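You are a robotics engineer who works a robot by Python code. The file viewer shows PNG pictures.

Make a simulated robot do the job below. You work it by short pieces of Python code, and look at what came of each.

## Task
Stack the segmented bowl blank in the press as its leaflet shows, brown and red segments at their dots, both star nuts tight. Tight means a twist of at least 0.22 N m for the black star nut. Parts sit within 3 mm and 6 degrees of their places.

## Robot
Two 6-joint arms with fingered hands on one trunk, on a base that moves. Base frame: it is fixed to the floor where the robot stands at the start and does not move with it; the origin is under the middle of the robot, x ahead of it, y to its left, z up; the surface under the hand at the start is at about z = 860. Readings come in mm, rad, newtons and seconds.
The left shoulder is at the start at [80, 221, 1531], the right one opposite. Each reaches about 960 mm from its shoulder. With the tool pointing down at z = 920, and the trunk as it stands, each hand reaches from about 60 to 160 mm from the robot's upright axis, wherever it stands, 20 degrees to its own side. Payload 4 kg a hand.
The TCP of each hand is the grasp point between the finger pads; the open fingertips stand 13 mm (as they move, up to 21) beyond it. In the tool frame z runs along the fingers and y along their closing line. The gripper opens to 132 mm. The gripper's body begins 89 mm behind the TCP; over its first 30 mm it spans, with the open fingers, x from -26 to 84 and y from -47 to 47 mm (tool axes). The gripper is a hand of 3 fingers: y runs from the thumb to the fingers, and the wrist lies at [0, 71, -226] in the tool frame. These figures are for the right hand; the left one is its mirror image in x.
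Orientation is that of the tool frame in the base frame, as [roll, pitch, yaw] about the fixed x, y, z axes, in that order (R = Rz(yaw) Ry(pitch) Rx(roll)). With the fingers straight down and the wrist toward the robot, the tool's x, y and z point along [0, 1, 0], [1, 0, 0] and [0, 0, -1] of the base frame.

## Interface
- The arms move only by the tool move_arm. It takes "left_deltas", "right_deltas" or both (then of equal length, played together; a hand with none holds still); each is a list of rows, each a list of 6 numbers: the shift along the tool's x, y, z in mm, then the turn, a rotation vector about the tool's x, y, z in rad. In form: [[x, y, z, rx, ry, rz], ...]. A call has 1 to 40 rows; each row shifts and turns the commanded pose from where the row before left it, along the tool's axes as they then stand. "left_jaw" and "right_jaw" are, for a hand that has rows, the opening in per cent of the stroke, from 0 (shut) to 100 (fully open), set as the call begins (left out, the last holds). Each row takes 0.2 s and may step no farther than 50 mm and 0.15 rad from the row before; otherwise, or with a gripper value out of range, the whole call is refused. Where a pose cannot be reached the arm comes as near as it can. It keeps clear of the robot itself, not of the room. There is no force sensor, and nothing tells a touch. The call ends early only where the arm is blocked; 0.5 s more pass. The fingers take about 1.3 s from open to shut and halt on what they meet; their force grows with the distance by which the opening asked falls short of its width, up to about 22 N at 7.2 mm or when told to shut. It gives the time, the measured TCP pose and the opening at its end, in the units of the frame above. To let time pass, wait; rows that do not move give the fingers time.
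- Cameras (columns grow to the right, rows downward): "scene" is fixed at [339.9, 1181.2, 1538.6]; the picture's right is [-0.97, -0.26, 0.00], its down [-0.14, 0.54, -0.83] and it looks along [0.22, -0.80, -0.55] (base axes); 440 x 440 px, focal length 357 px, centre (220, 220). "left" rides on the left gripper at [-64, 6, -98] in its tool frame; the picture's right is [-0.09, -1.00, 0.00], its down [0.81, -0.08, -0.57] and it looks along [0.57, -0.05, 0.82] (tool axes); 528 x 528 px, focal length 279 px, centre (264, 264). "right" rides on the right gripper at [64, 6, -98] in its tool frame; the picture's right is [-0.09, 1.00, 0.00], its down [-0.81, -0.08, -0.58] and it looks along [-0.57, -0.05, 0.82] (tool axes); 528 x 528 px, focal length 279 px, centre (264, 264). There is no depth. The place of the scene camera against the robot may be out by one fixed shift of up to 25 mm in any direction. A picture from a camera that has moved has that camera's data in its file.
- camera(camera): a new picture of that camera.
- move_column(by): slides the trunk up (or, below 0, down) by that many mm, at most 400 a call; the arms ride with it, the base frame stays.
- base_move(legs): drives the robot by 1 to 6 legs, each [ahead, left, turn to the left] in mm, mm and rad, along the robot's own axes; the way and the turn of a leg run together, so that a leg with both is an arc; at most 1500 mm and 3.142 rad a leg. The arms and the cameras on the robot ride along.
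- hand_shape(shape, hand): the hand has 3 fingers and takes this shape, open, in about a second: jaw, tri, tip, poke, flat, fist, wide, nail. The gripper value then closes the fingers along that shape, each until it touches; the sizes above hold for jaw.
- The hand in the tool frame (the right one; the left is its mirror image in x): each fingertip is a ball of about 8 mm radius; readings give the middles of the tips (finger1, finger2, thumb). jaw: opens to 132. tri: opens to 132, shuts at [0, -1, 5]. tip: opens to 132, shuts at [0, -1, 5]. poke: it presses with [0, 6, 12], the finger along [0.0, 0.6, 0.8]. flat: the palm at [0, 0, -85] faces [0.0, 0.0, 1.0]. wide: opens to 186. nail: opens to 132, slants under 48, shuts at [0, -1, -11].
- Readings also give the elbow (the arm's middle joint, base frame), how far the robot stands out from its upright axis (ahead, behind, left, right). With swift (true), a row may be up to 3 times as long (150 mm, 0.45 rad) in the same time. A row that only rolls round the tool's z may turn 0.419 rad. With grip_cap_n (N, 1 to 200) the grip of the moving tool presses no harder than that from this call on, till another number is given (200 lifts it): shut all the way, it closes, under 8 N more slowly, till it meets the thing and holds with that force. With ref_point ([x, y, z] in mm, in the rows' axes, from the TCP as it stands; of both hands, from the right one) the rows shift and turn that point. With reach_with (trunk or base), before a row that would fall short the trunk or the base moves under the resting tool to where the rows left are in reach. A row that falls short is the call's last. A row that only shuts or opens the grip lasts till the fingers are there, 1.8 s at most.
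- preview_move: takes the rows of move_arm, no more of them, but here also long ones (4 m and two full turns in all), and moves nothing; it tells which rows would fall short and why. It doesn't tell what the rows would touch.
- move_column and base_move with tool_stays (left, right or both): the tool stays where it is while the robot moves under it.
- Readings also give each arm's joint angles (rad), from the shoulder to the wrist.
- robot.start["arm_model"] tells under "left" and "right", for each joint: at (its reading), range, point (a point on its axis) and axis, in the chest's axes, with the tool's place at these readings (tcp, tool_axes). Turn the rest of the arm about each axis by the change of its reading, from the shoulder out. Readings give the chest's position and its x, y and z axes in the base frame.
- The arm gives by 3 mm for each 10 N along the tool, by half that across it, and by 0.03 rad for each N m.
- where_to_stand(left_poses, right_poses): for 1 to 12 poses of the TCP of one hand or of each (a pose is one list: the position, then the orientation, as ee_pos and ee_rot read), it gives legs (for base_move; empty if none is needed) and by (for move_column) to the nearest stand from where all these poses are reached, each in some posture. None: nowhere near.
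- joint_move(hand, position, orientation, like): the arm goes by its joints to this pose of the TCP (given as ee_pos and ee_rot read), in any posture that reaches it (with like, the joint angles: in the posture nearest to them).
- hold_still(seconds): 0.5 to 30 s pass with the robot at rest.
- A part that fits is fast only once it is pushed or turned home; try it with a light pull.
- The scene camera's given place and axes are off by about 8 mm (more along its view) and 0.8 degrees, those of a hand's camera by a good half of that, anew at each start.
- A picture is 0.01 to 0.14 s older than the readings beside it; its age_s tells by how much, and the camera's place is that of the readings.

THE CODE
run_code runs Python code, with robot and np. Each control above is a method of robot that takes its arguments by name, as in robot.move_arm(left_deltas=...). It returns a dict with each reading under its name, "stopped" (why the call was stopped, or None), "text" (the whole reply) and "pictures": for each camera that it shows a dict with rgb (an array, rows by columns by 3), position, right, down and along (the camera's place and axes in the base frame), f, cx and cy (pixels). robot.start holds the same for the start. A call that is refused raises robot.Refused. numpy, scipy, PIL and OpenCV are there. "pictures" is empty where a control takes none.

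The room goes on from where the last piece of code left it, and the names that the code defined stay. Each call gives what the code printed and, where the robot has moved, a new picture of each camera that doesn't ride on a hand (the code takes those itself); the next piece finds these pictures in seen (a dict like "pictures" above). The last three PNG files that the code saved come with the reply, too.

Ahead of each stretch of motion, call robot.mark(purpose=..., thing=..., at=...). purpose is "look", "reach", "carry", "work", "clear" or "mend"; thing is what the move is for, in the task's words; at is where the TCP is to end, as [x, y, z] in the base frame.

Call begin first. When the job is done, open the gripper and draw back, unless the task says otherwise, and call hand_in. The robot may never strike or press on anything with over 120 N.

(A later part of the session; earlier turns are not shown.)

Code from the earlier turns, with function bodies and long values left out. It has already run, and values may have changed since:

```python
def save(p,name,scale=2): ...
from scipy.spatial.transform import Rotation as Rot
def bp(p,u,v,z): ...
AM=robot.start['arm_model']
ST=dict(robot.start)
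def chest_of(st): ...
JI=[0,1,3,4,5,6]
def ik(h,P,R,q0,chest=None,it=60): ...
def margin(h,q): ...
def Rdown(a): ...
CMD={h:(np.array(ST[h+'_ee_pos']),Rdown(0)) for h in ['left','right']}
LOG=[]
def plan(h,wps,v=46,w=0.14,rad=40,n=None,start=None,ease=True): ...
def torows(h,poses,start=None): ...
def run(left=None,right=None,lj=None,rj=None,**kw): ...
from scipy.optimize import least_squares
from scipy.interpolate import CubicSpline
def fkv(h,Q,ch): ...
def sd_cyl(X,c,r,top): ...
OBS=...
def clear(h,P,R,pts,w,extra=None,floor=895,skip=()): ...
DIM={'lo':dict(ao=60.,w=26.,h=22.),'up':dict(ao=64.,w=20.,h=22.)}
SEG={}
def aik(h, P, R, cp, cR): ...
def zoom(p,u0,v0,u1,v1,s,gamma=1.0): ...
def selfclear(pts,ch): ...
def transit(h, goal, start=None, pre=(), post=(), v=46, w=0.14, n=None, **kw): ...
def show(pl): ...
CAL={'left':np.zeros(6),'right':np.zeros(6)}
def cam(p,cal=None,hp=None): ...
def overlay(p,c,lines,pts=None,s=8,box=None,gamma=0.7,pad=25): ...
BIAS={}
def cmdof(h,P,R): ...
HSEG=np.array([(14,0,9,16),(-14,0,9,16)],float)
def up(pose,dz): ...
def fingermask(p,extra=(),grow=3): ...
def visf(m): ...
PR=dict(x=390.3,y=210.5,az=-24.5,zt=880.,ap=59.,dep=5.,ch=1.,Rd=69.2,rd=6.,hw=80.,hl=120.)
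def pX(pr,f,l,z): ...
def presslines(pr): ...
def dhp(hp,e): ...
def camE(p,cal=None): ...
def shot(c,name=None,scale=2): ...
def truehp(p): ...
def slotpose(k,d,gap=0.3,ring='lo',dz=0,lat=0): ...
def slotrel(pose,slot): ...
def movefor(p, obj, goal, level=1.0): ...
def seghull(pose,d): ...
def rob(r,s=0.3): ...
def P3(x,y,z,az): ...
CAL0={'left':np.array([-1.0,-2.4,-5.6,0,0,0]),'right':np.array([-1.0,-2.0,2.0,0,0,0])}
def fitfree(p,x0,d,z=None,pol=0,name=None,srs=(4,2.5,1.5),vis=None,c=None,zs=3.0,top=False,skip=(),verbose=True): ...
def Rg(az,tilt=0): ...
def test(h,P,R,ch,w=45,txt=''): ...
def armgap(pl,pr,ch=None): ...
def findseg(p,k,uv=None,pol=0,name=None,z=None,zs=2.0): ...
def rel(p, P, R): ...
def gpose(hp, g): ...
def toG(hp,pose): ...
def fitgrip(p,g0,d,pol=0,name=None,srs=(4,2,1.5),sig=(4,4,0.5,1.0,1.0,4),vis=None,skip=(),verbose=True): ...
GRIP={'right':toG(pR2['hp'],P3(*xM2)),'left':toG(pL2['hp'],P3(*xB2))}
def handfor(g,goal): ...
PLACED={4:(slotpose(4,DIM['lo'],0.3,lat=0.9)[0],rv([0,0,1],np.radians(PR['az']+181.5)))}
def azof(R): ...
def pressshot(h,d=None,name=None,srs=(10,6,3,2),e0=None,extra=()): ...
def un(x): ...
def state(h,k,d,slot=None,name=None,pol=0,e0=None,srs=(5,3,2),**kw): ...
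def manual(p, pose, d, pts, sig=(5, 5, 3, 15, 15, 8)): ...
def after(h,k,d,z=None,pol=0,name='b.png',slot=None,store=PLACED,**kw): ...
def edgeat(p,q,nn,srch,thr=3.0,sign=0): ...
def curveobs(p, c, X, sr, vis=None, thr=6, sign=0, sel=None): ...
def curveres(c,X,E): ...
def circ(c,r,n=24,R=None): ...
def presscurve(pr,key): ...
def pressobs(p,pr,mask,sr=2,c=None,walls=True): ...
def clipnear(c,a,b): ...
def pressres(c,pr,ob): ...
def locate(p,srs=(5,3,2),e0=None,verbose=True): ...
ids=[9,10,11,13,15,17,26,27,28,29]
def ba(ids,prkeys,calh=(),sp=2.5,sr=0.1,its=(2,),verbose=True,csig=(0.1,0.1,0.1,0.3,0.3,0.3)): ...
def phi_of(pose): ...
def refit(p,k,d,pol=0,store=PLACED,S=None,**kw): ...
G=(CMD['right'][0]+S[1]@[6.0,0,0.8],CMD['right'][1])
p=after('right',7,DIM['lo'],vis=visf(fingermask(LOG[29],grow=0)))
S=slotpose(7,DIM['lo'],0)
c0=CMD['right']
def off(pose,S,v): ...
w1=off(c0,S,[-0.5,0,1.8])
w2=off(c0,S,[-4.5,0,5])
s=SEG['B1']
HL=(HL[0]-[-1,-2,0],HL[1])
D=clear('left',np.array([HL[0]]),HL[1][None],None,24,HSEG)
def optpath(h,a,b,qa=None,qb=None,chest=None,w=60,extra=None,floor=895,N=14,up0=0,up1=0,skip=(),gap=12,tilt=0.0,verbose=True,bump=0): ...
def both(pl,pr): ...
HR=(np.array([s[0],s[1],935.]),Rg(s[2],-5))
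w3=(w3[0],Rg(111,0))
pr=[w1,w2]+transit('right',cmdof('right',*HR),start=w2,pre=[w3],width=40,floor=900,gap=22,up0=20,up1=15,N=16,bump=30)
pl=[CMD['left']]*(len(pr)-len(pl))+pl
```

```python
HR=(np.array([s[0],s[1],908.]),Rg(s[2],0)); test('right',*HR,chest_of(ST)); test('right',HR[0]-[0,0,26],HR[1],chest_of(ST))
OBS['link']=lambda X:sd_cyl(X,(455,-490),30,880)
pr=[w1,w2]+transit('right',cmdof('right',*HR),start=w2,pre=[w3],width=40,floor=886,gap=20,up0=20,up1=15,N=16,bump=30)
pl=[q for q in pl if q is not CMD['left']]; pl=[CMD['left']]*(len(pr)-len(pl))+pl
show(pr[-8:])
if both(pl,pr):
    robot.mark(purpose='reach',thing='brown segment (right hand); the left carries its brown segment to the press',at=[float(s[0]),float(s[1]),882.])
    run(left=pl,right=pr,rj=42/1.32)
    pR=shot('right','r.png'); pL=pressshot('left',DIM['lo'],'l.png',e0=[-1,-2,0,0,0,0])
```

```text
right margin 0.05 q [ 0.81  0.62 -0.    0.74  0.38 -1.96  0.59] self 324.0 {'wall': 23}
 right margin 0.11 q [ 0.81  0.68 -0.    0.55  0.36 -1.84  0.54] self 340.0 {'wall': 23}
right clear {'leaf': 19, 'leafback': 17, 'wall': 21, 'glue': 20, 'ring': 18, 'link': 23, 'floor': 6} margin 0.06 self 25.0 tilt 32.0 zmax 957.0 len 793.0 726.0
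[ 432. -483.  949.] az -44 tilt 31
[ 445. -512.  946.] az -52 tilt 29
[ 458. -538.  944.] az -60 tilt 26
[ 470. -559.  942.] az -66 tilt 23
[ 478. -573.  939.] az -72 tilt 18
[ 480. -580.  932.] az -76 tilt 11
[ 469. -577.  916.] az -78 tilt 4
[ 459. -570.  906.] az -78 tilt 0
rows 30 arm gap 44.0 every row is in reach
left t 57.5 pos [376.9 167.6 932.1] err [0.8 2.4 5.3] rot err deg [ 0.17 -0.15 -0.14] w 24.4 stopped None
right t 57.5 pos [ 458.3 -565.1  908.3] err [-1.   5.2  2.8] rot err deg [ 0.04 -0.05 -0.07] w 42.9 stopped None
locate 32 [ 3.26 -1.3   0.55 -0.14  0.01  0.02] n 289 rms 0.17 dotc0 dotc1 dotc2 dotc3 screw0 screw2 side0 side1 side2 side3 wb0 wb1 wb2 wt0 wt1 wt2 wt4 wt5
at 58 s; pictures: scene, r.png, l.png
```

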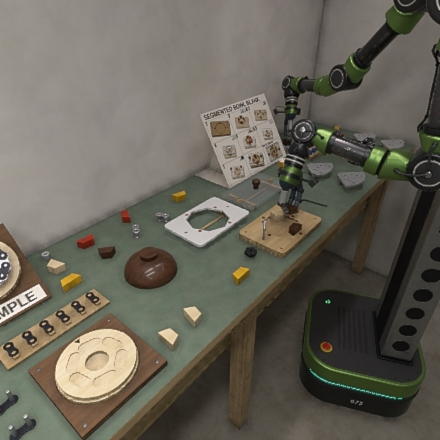

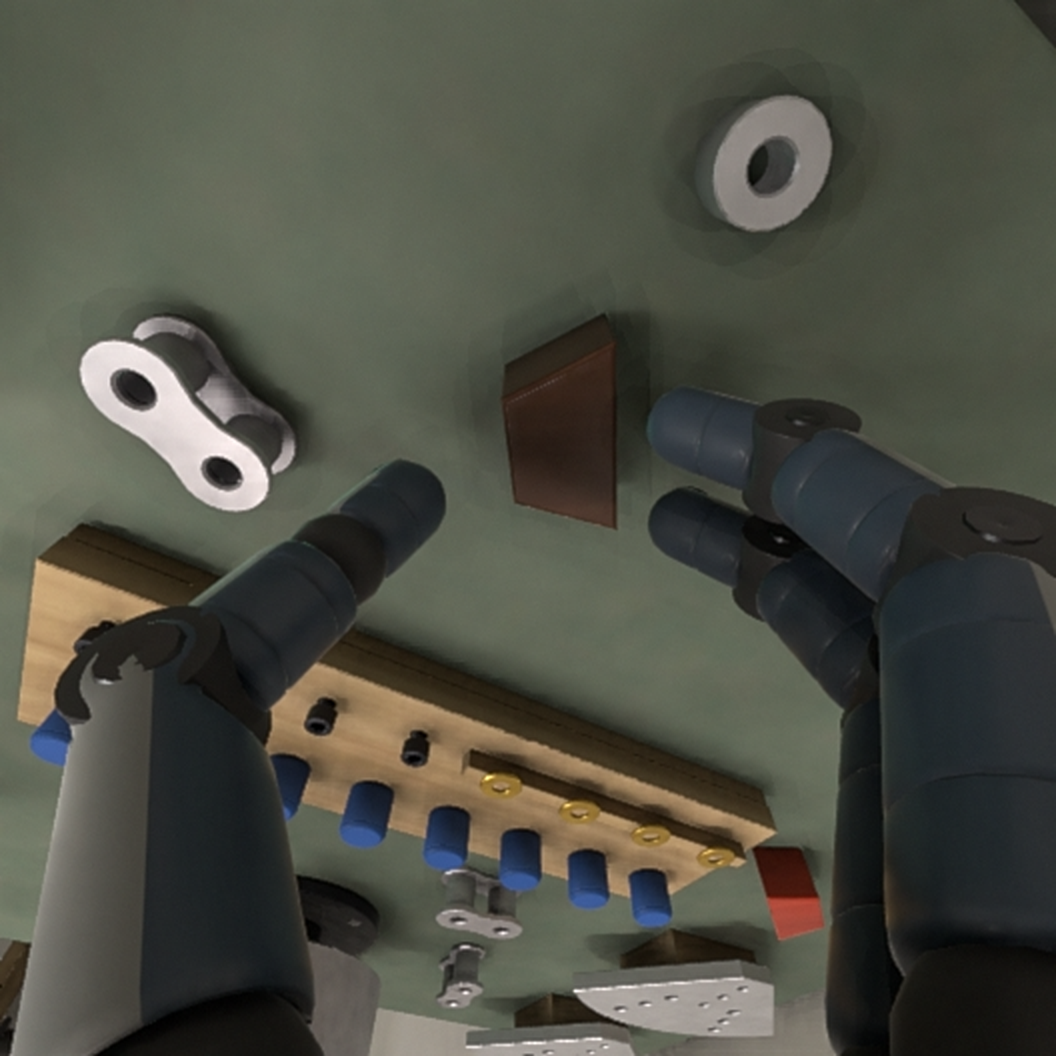

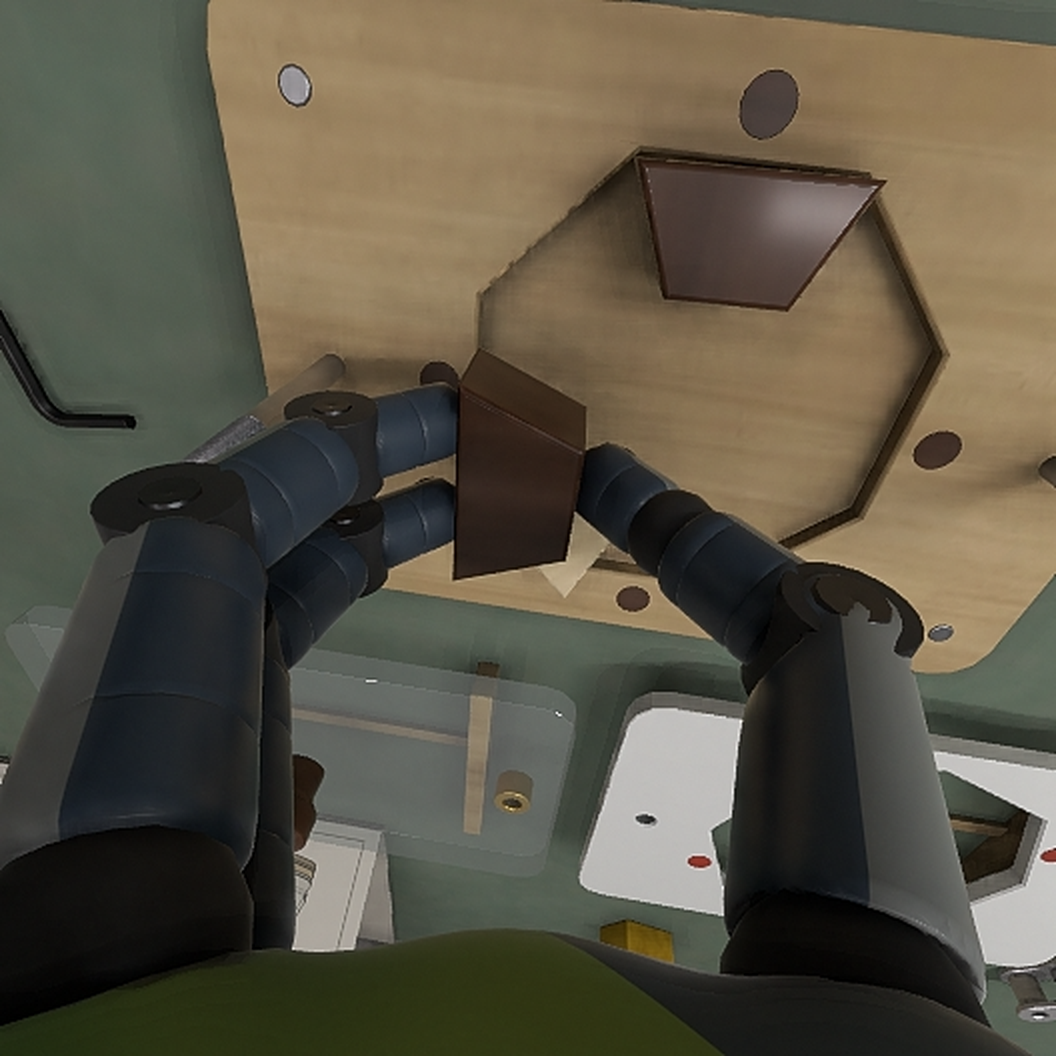

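```python
def seatrows(h,p,k,d,nb,slot=None,rim=7.2,gap=0.25,lat=0.0,dz=0.3,level=1.0):
    # nb: +1/-1 one neighbour on that side, 0 none, 2 both
    S=slot or slotpose(k,d,0); cur=gpose(truehp(p),GRIP[h]); r0=slotrel(cur,S)
    G=movefor(p,cur,S,level); z0=r0[2]
    if nb==2:
        W=[(2.0,lat,z0-1.5),(2.0,lat,rim+2.2),(-0.9,lat,rim+2.0),(-0.9,lat,rim+1.5),(-0.9,lat,0.9),(-gap,lat,dz)]; ns=[1,max(1,int((z0-rim)/8)),1,1,2,1]
    else:
        o=(-4.0,-2.4*nb+lat) if nb else (-2.5,lat)
        W=[(*o,z0-1.5),(*o,z0-4),(*o,1.2),(*o,0.9),(-gap,lat,dz)]; ns=[1,1,max(2,int(z0/9)),1,2]
    out=[]; st=CMD[h]
    for w_,n_ in zip(W,ns):
        g=off(G,S,w_); out+=plan(h,[g],start=st,n=n_,ease=False); st=g
    print('  from',r0); return out
refit(pL,4,DIM['lo'],pol=1,name='a.png')
GRIP['left']=fitgrip(pL,GRIP['left'],DIM['lo'],sig=(4,4,0.5,0.4,0.7,4),name='b.png')
pl=seatrows('left',pL,6,DIM['lo'],+1)
xR=findseg(pR,'B1',(280,215))
GR=rel(pR,[xR[0],xR[1],xR[2]+23.5],Rg(xR[3],0)); test('right',*GR,chest_of(ST))
pr=plan('right',[GR],v=10)
robot.mark(purpose='carry',thing='brown segment (left hand); the right reaches for the next brown segment',at=[372.,162.,897.])
run(left=pl,right=pr)
pL=state('left',6,DIM['lo'],sig=(4,4,0.5,0.5,0.7,4)); zoom(pL,170,130,360,330,6,0.7).save('c.png')
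pR=shot('right'); xR2=fitfree(pR,xR[[0,1,3]],DIM['lo'],xR[2],srs=(6,3,2,1.5)); P,R=pR['hp']; print(R.T@(xR2[:3]+[0,0,17]-P),P[2]-xR2[2])
```

```text
seg [348.73 223.61 875.12 156.96] {'67': (1.88, 5), '47': (-0.05, 36), '01': (0.11, 49), 'v0': (0.03, 5), '12': (0.01, 27)}
  placed 4 [0.18 0.86 0.06 0.   0.   1.72]
grip change [ 0.05  0.32 -0.02 -0.21 -0.42 -0.01] {'45': (-0.03, 44), '56': (-0.05, 25), '67': (0.1, 25), 'i47': (0.77, 33), '03': (-0.03, 27), 'v0': (0.65, 9), 'v3': (-0.03, 9)}
  from [-6.42  3.49 36.14 -0.16 -0.36 -0.02]
seg [ 471.42 -569.59  860.69 -124.78] {'45': (0.06, 9), 'i56': (0.42, 3), 'i67': (0.01, 13), '47': (-0.26, 4), '12': (-0.26, 5), '23': (0.25, 4), 'v3': (0.1, 6)}
 right margin 0.43 q [ 0.86  0.5  -0.    0.87  0.67 -1.58  1.25] self 287.0 {'wall': 20}
left t 60.6 pos [369.8 164.  896.3] err [-0.5  3.   5.4] rot err deg [ 0.01  0.1  -0.27] w 24.3 stopped None
right t 60.6 pos [ 469.4 -572.4  884.1] err [-1.5  3.   1.9] rot err deg [-0.02 -0.1  -0.04] w 42.9 stopped None
locate 33 [ 3.37 -1.51  0.42 -0.19  0.17  0.08] n 272 rms 0.17 dotc0 dotc1 dotc2 screw0 screw2 side0 side2 side3 wb0 wb2 wt0 wt1 wt2 wt4 wt5
grip change [-0.65 -0.44  0.88 -0.1   0.11 -0.1 ] {'45': (0.11, 44), '56': (1.19, 24), '67': (-0.24, 25), '03': (-0.27, 27), 'v0': (-0.36, 9), 'v3': (0.58, 10)}
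  in slot 6 out,lat,z,tilts,yaw [-2.78 -1.86  2.15 -0.32 -0.11 -0.14] chest [0.0016, -0.0008, 1.0]
seg [ 472.16 -569.76  861.7  -129.57] {'45': (0.04, 13), 'i56': (0.01, 4), '67': (0.06, 16), '47': (0.01, 7), '12': (-0.0, 4)}
[ 0.078 -2.862  5.648] 22.655305550890375
at 61 s; pictures: scene, a.png, b.png, c.png
```

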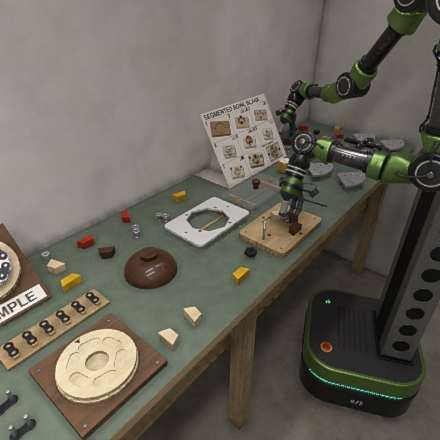

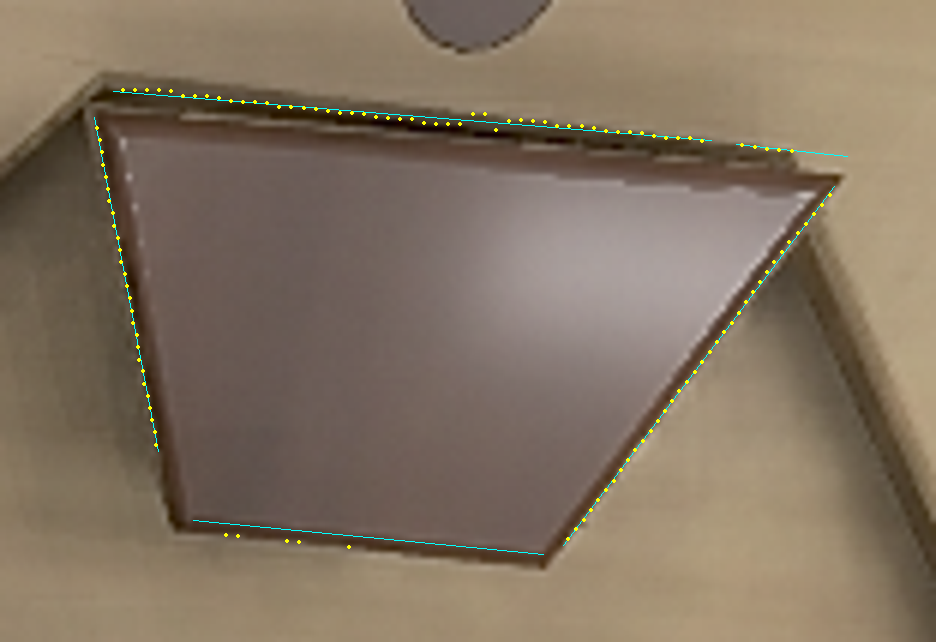

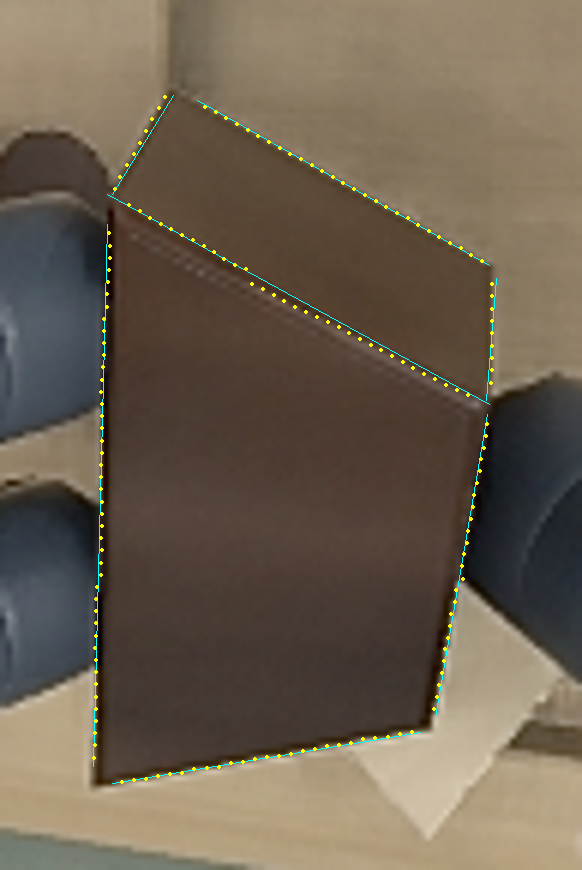

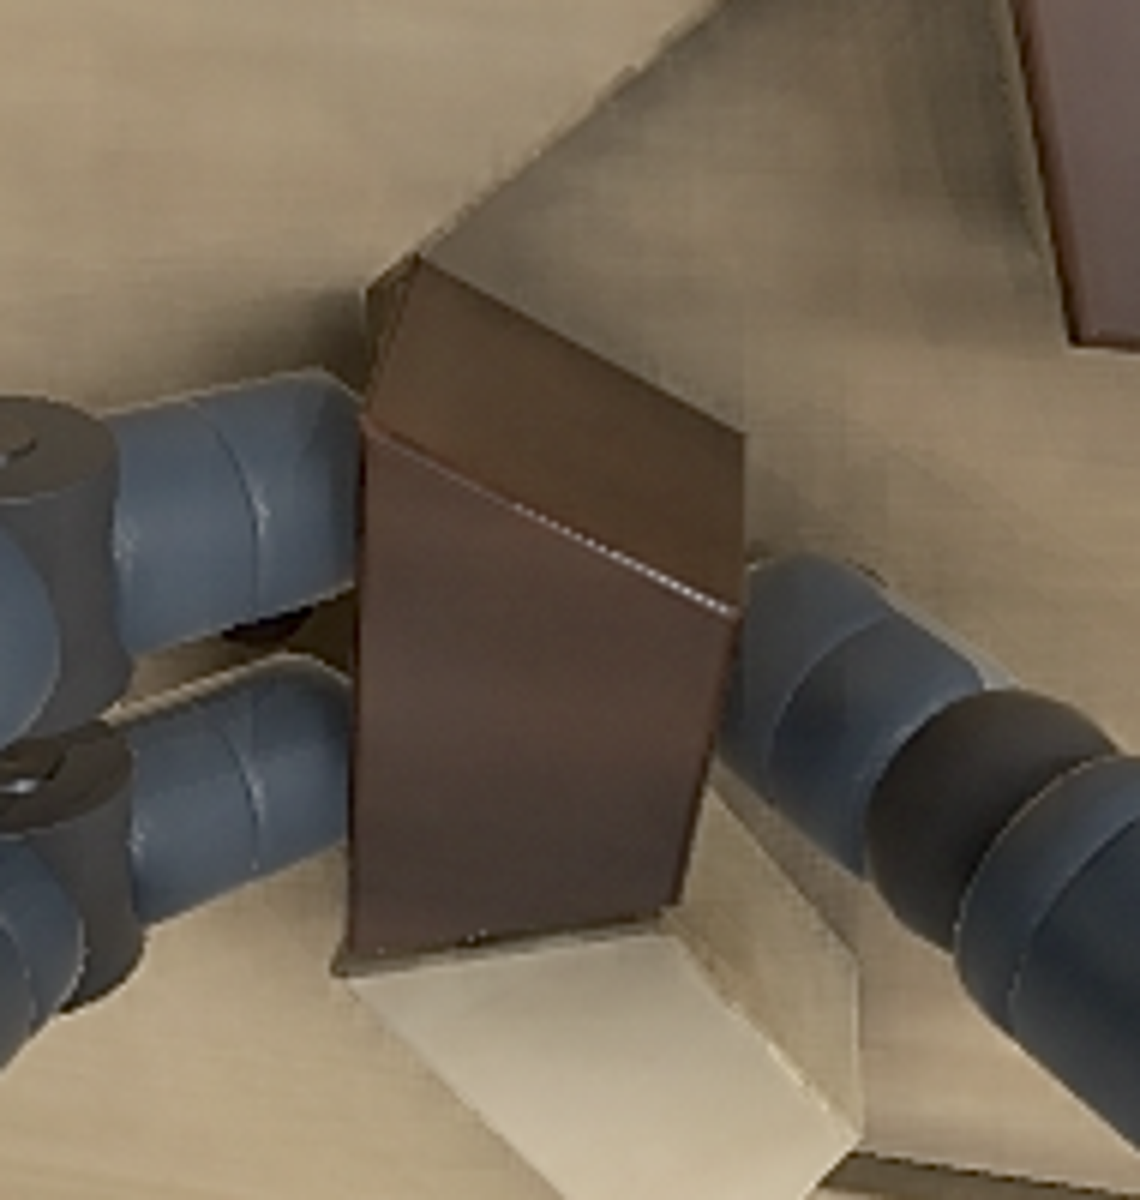

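```python
save(pR,'r.png'); save(pL,'l.png')
S=slotpose(6,DIM['lo'],0)
for i in (32,33):
    pp=LOG[i]; P,R=truehp(pp); T=np.array([P+R@np.array(t) for t in pp['st']['left_fingertips']])
    print(i,'hand',(S[1].T@(P-S[0])).round(2),'cmd',(S[1].T@(pp['cmd'][0]-S[0])).round(2),'diff',(S[1].T@(P-pp['cmd'][0])).round(2),'tilt',np.degrees(Rot.from_matrix(Rdown(azof(R)).T@R).as_rotvec()).round(1),'tips',((T-S[0])@S[1]).round(1).tolist(),pp['st']['chest axes'][2],pp['st']['chest position'])
    print('   rod in the tool frame',[(R.T@(pX(PR,0,-102.5,z)-P)).round(1) for z in (30,71)])
zoom(seen['scene'],265,160,330,240,12,0.8).save('a.png')
```

```text
32 hand [-6.58  4.51 56.36] cmd [-4.67  2.1  51.69] diff [-1.91  2.41  4.67] tilt [-7.2 -0.1 -0. ] tips [[13.4, -7.1, 53.4], [12.7, 16.7, 54.3], [-25.6, 3.5, 51.1]] [0.0017, -0.0011, 1.0] [2.6, -2.7, 1521.2]
   rod in the tool frame [array([-4.9, 59.1, 26.9]), array([ -5. ,  64.2, -13.8])]
33 hand [-2.19 -0.35 21.49] cmd [ 1.63 -1.44 15.85] diff [-3.83  1.09  5.63] tilt [-7.1 -0.1  0. ] tips [[16.3, -11.9, 19.5], [17.1, 11.9, 19.3], [-21.2, -1.4, 16.3]] [0.0016, -0.0008, 1.0] [2.4, -2.2, 1521.2]
   rod in the tool frame [array([-0.1, 59.1, -8.4]), array([ -0.2,  64.2, -49.1])]
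at 61 s; pictures: r.png, l.png, a.png
```

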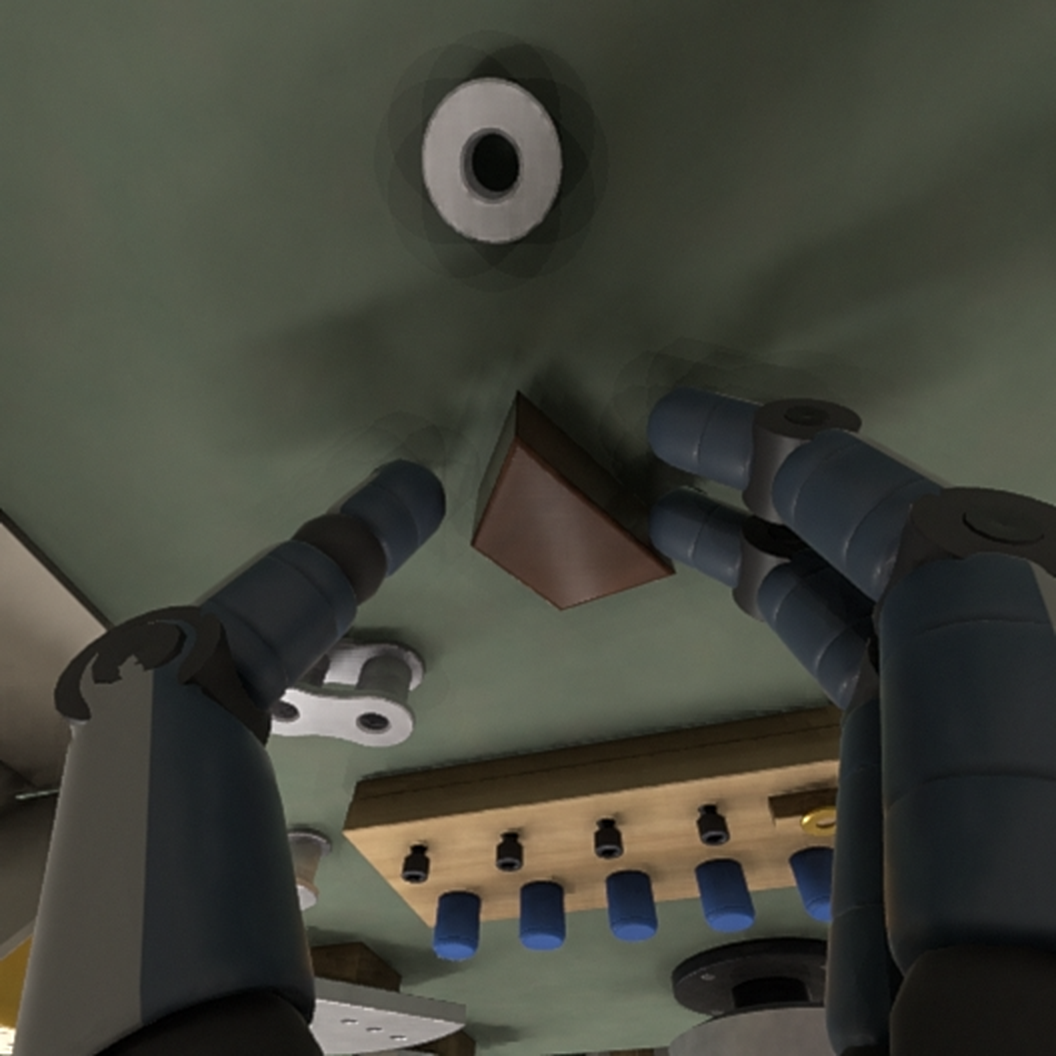

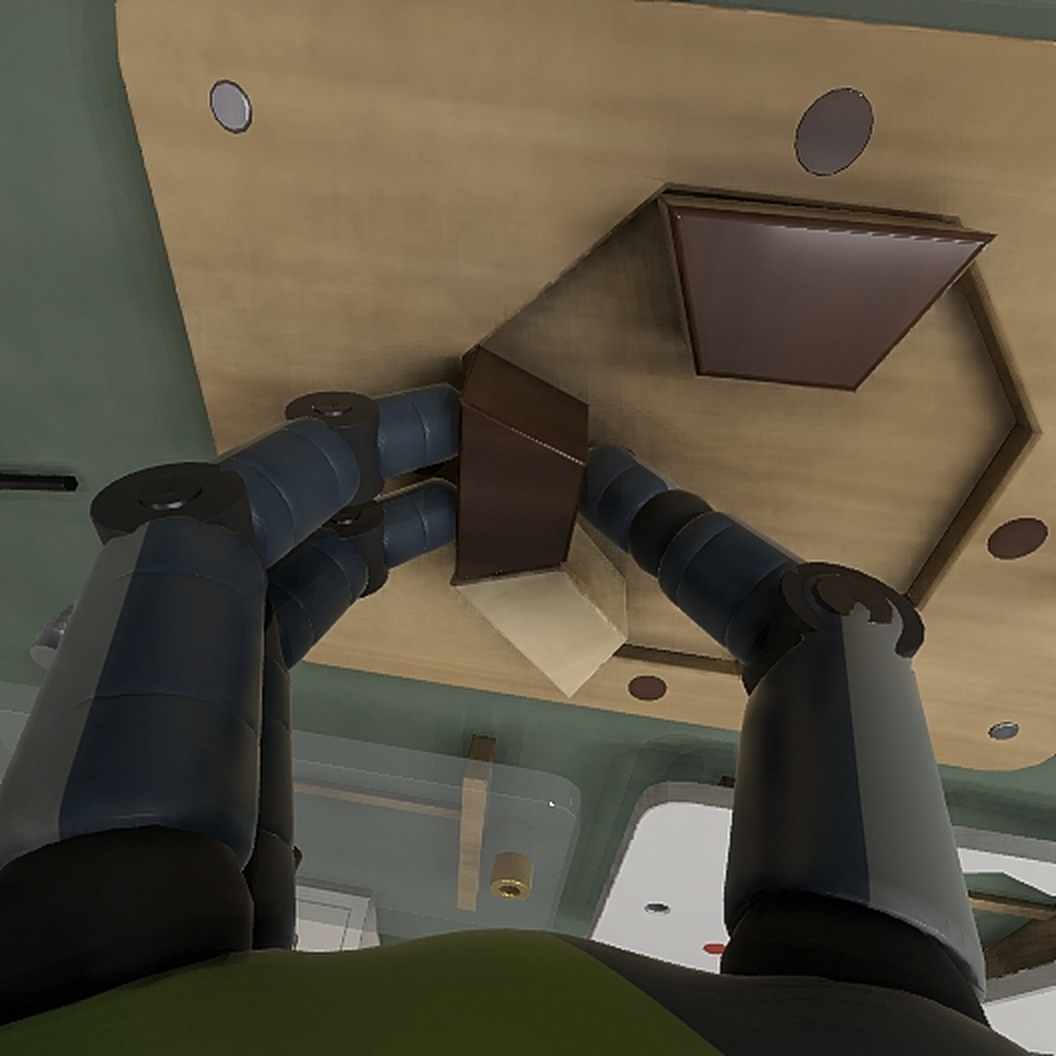

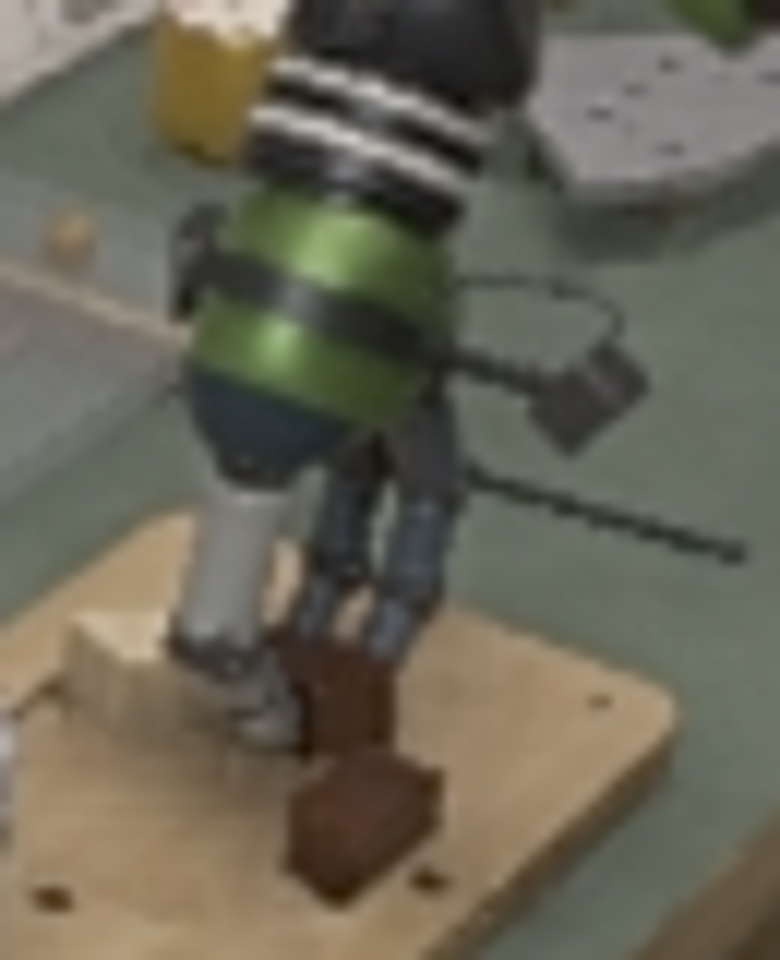

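```python
z6=lambda u,v:np.array([170+u/6,130+v/6])
pm=manual(pL,gpose(truehp(pL),GRIP['left']),DIM['lo'],{4:z6(366,418),5:z6(347,960),6:z6(682,905),7:z6(743,612),0:z6(419,254),3:z6(746,433)})
g_=fitgrip(pL,toG(truehp(pL),pm),DIM['lo'],sig=(4,4,1.5,4,4,4),srs=(2,1.5),name='a.png'); ps=gpose(truehp(pL),g_)
for q in (pm,ps): print(slotrel(q,S),((seghull(q,DIM['lo'])[:4]-S[0])@S[1]).round(1).tolist())
g32=fitgrip(LOG[32],toG(LOG[25]['hp'],gpose(LOG[25]['hp'],GRIP['left'])),DIM['lo'],sig=(4,4,1.5,4,4,4),srs=(3,2,1.5)); q=gpose(truehp(LOG[32]),g32)
print('32',slotrel(q,S),((seghull(q,DIM['lo'])[:4]-S[0])@S[1]).round(1).tolist())
c=camE(pL); overlay(pL,c,presslines(PR)+[seghull(PLACED[7],DIM['lo'])[[4,5,6,7,4]]-[0,0,0.9]],s=7,box=(200,140,340,360),gamma=0.8).save('b.png')
def segfromtop(p,uvs,d,z=860):
    c=camE(p); T=np.array([bp(c,*uv,z+d['h']-0.9) for uv in uvs]); o=T[0]+T[1]-T[2]-T[3]; return np.r_[T.mean(0)[:2],np.degrees(np.arctan2(o[1],o[0]))]
x31=fitfree(LOG[31],segfromtop(LOG[31],np.array([(615,341),(616,529),(514,503),(503,402)])/2,DIM['lo']),DIM['lo'],860.5,srs=(3,2,1.5))
xR=fitfree(pR,segfromtop(pR,np.array([(517,438),(676,572),(560,610),(471,544)])/2,DIM['lo']),DIM['lo'],860.5,srs=(3,2,1.5),name='c.png')
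```

```text
manual [ 0.16  0.84 -0.3  -6.85 -3.34 -1.29] [-1.  -0.8 -0.4 -1.5  0.6 -0.4  1.8  0.3 -1.3  0.9  0.3  1.5]
grip change [ 0.15 -0.02 -0.01 -1.58  0.86 -0.06] {'45': (0.0, 40), '56': (1.17, 6), '67': (-0.16, 22), 'i47': (0.08, 33), '03': (-0.03, 28), 'v0': (-0.85, 13), 'v3': (0.06, 13)}
[-1.66 -3.06  2.01 -7.18 -3.44 -1.43] [[10.6, -27.6, 5.8], [12.0, 20.9, -0.2], [-14.2, 10.9, -0.5], [-15.0, -16.4, 2.9]]
[-1.78 -3.55  2.06 -8.75 -2.56 -1.6 ] [[10.4, -28.0, 6.4], [11.9, 20.3, -1.0], [-14.3, 10.4, -0.6], [-15.1, -16.8, 3.5]]
grip change [ 0.72  0.44 -0.67 -1.38 -1.43 -0.15] {'45': (-0.07, 44), '56': (0.06, 25), '67': (-0.15, 24), 'i47': (-0.02, 33), '03': (-0.02, 27), 'v0': (0.33, 10), 'v3': (-0.31, 9)}
32 [-5.96  3.05 36.37 -1.64 -1.68 -0.27] [[6.9, -21.5, 37.4], [7.1, 27.5, 36.0], [-18.8, 16.8, 35.6], [-19.0, -10.6, 36.4]]
seg [ 462.22 -566.61  860.55  -78.26] {'45': (-0.07, 42), 'i56': (0.21, 29), '67': (-0.43, 23), '47': (-0.16, 23), '12': (0.03, 24), 'v2': (-0.01, 7), 'v1': (-0.29, 6)}
seg [ 462.86 -567.02  860.64  -83.79] {'i45': (0.09, 43), 'i56': (0.02, 27), '67': (-0.2, 25), '47': (-0.15, 27), '01': (-0.05, 41), 'v0': (0.17, 4), '12': (0.06, 23), 'v2': (0.28, 12)}
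at 61 s; pictures: a.png, b.png, c.png
```

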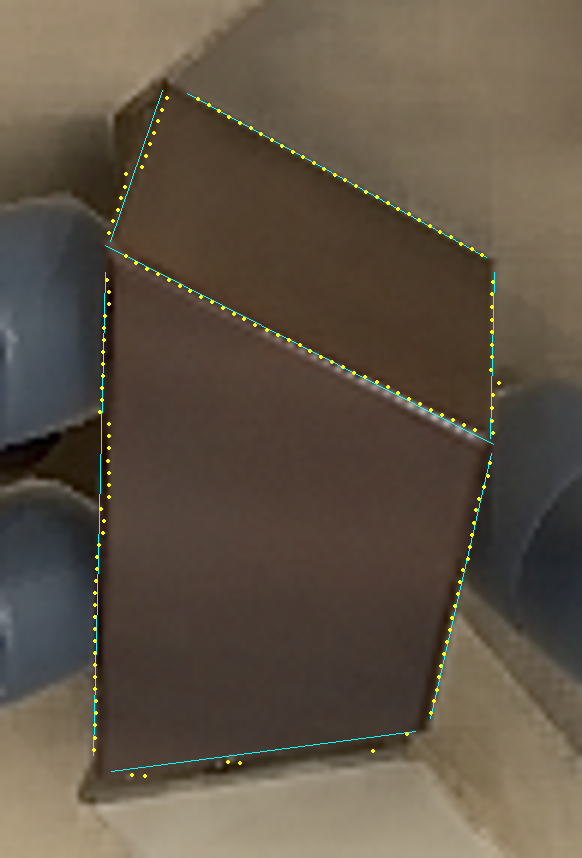

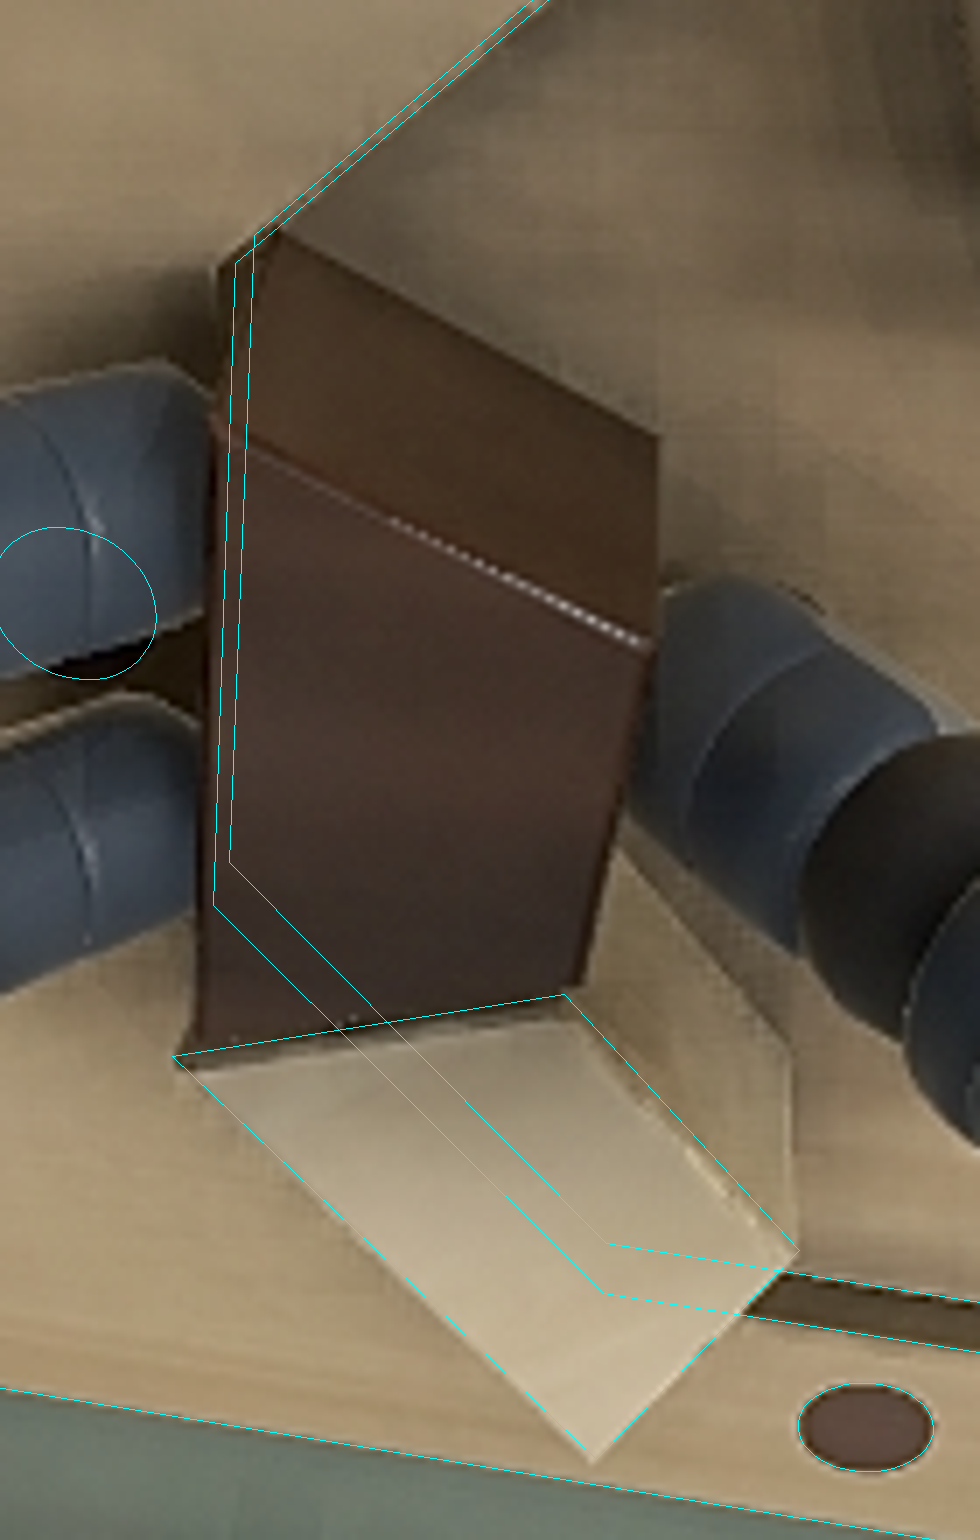

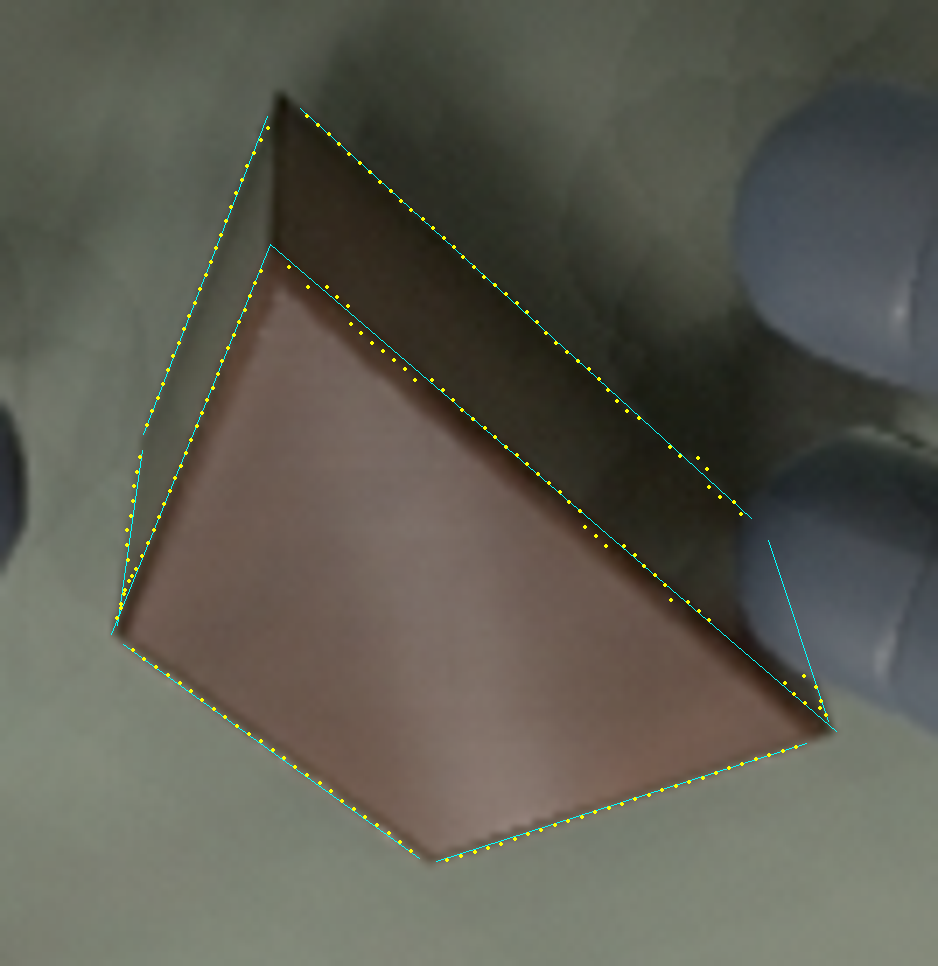

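```python
SEG['B1']=xR[[0,1,3]]
GR=rel(pR,[xR[0],xR[1],xR[2]+23.5],Rg(xR[3],0)); test('right',*GR,chest_of(ST))
pr=plan('right',[GR],w=0.14)
w1=off(CMD['left'],S,[-3.4,-1.9,2.2]); w2=off(CMD['left'],S,[-6.9,-3.6,1.6])
robot.mark(purpose='mend',thing='brown segments',at=[376.,166.,897.])
run(left=[w1,w2],right=pr)
w3=off(w2,S,[0,-1.8,0])
run(left=[w2,w3],right=[GR,GR],lj=33/1.32,rj=0,grip_cap_n=10)
pL=after('left',6,DIM['lo'],pol=1,slot=slotpose(6,DIM['lo'],6.8,lat=-5.8)); zoom(pL,170,130,360,330,6,0.7).save('c.png'); print(slotrel(PLACED[6],S))
P,R=truehp(pL); print(R.T@(PLACED[6][0]+[0,0,17]-P),P[2]-PLACED[6][0][2])
pR=shot('right'); GRIP['right']=fitgrip(pR,toG(pR['hp'],P3(*xR)),DIM['lo'],srs=(6,3,2,1.5),sig=(4,4,0.7,0.4,0.4,4),name='a.png'); print(GRIP['right'][0])
```

```text
right margin 0.14 q [ 0.82  0.67 -0.    0.59  0.41 -1.82  0.63] self 336.0 {'wall': 23, 'link': 1}
left t 62.5 pos [369.2 170.3 895.2] err [-0.7  1.5  2.7] rot err deg [-0.09  0.14 -0.16] w 24.7 stopped None
right t 62.5 pos [ 462.7 -566.8  884.1] err [-0.6  3.6  2.1] rot err deg [ 0.09 -0.14  0.06] w 42.9 stopped None
left t 63.9 pos [367.4 170.4 895.2] err [-0.9  0.9  2.7] rot err deg [-0.09  0.14 -0.16] w 34.2 stopped None
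right t 63.9 pos [ 462.7 -566.8  884.3] err [-0.6  3.6  2.3] rot err deg [ 0.02 -0.14 -0.06] w 22.7 stopped None
locate 35 [ 3.52 -1.21  0.18 -0.1   0.25  0.07] n 304 rms 0.21 dotc0 dotc1 dotc2 screw0 screw2 side0 side2 side3 wb0 wb2 wt0 wt2 wt4 wt5
seg [ 370.63  169.49  875.42 -112.41] {'45': (0.66, 40), '56': (1.11, 15), '67': (0.65, 21), 'i47': (0.59, 3), '03': (-0.05, 27), 'v0': (1.18, 3), 'v3': (-0.65, 10)}
  placed 6 [0.58 1.12 0.36 0.   0.   2.34] chest [0.0017, -0.0012, 1.0]
[-6.22 -4.68  0.36  0.    0.    2.34]
[ 0.247 -0.696  3.533] 20.59351258835443
grip change [ 1.57 -0.71  0.72  0.12  0.31  2.24] {'45': (-0.08, 45), 'i56': (0.0, 34), '67': (-0.29, 21), '47': (-0.32, 27), '12': (0.14, 28), 'v2': (0.03, 11), 'v1': (-0.18, 9)}
[ 0.167 -0.188 22.739]
at 64 s; pictures: scene, b.png, c.png, a.png
```

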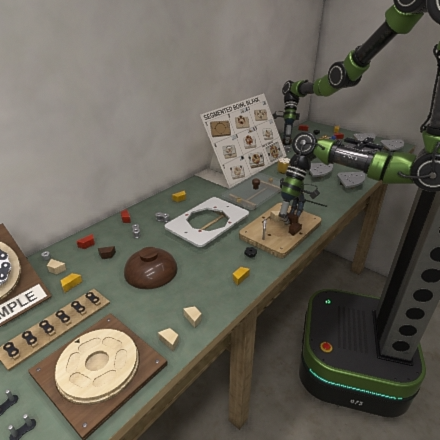

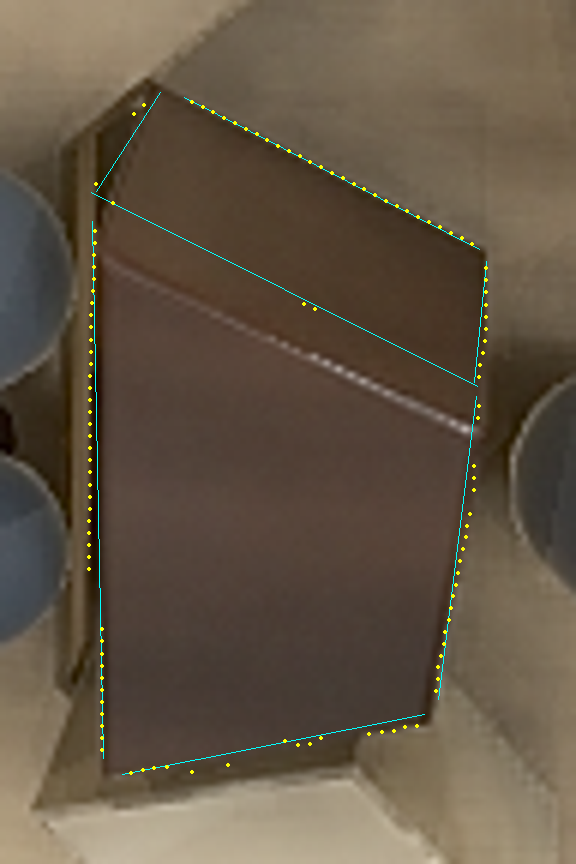

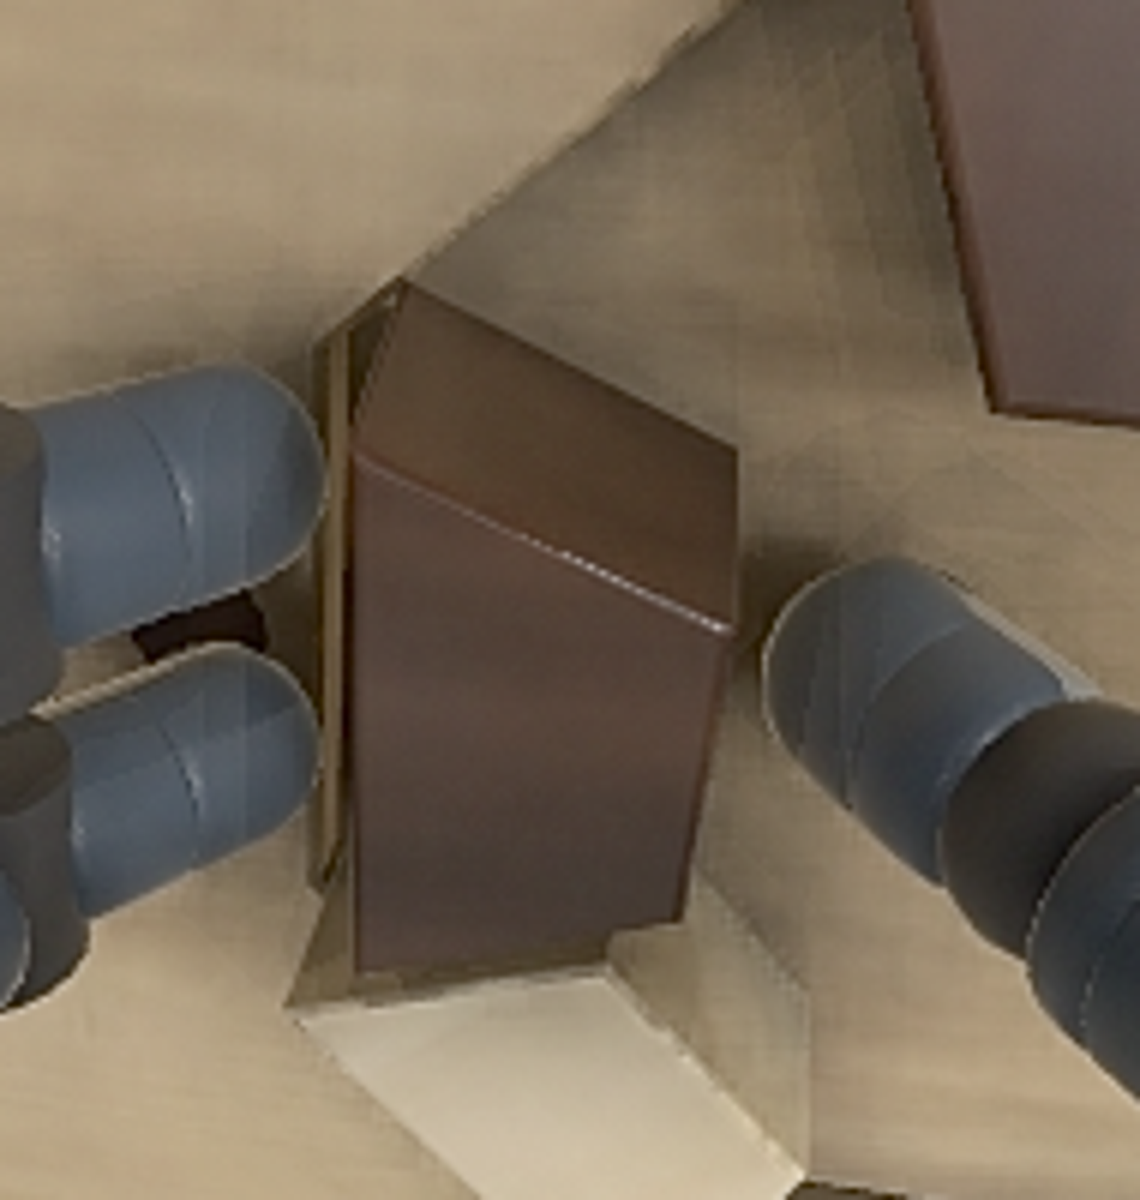

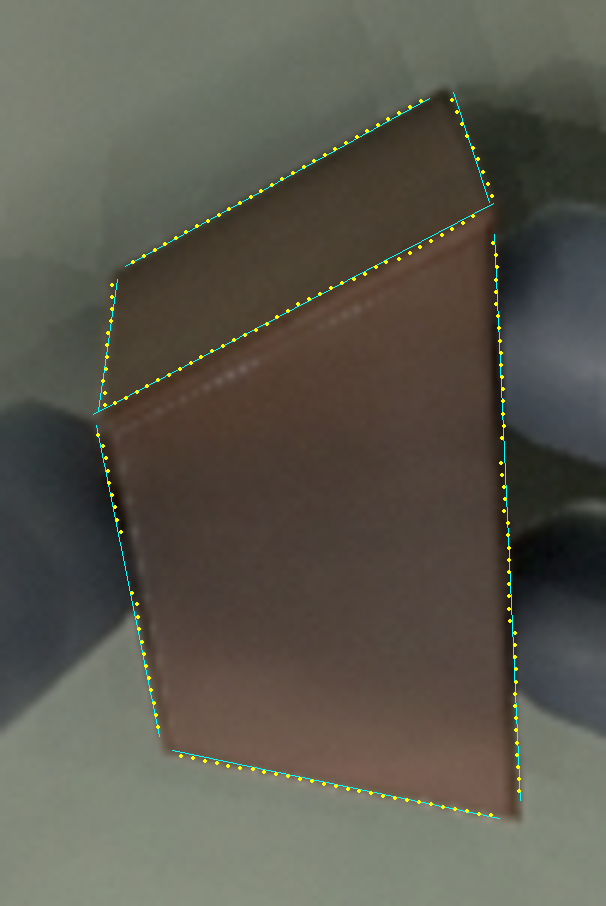

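```python
pm=manual(pL,PLACED[6],DIM['lo'],{4:z6(351,448),5:z6(356,974),6:z6(683,922),7:z6(736,632),0:z6(404,277),3:z6(738,449)})
g_=fitgrip(pL,toG(truehp(pL),pm),DIM['lo'],sig=(4,4,1.5,4,4,4),srs=(2,1.5),name='a.png'); ps=gpose(truehp(pL),g_)
for q in (pm,ps): print(slotrel(q,S),((seghull(q,DIM['lo'])[:4]-S[0])@S[1]).round(1).tolist())
c=camE(pL); overlay(pL,c,presslines(PR)+[seghull(PLACED[7],DIM['lo'])[[4,5,6,7,4]]-[0,0,0.9]],s=12,box=(205,150,285,230),gamma=0.7).save('b.png')
zoom(pL,205,150,285,230,12,0.7).save('c.png')
print(S[1].T@(truehp(pL)[0]-truehp(LOG[33])[0]))
```

```text
manual [-0.13  0.61  1.34 -8.09 -3.18 -2.23] [-0.9 -0.4 -1.1 -0.6  0.8 -1.2  1.1  0.2 -0.5  1.1  0.6  0.9]
grip change [ 0.13 -0.76  1.07 -0.28  0.98  0.42] {'45': (-0.19, 35), '56': (0.19, 25), '67': (-0.25, 22), 'i47': (0.16, 33), '03': (-0.04, 28), 'v0': (0.01, 13), 'v3': (-0.17, 13)}
[-5.38 -6.45  1.89 -8.02 -3.34  0.11] [[7.5, -30.6, 6.1], [7.6, 17.9, -0.8], [-18.3, 7.1, -0.8], [-18.3, -20.1, 3.1]]
[-5.6  -7.13  3.06 -8.31 -2.34  0.45] [[7.5, -31.2, 7.1], [7.2, 17.2, 0.0], [-18.6, 6.3, 0.6], [-18.5, -20.9, 4.5]]
[-3.783 -4.559 -0.534]
at 64 s; pictures: a.png, b.png, c.png
```

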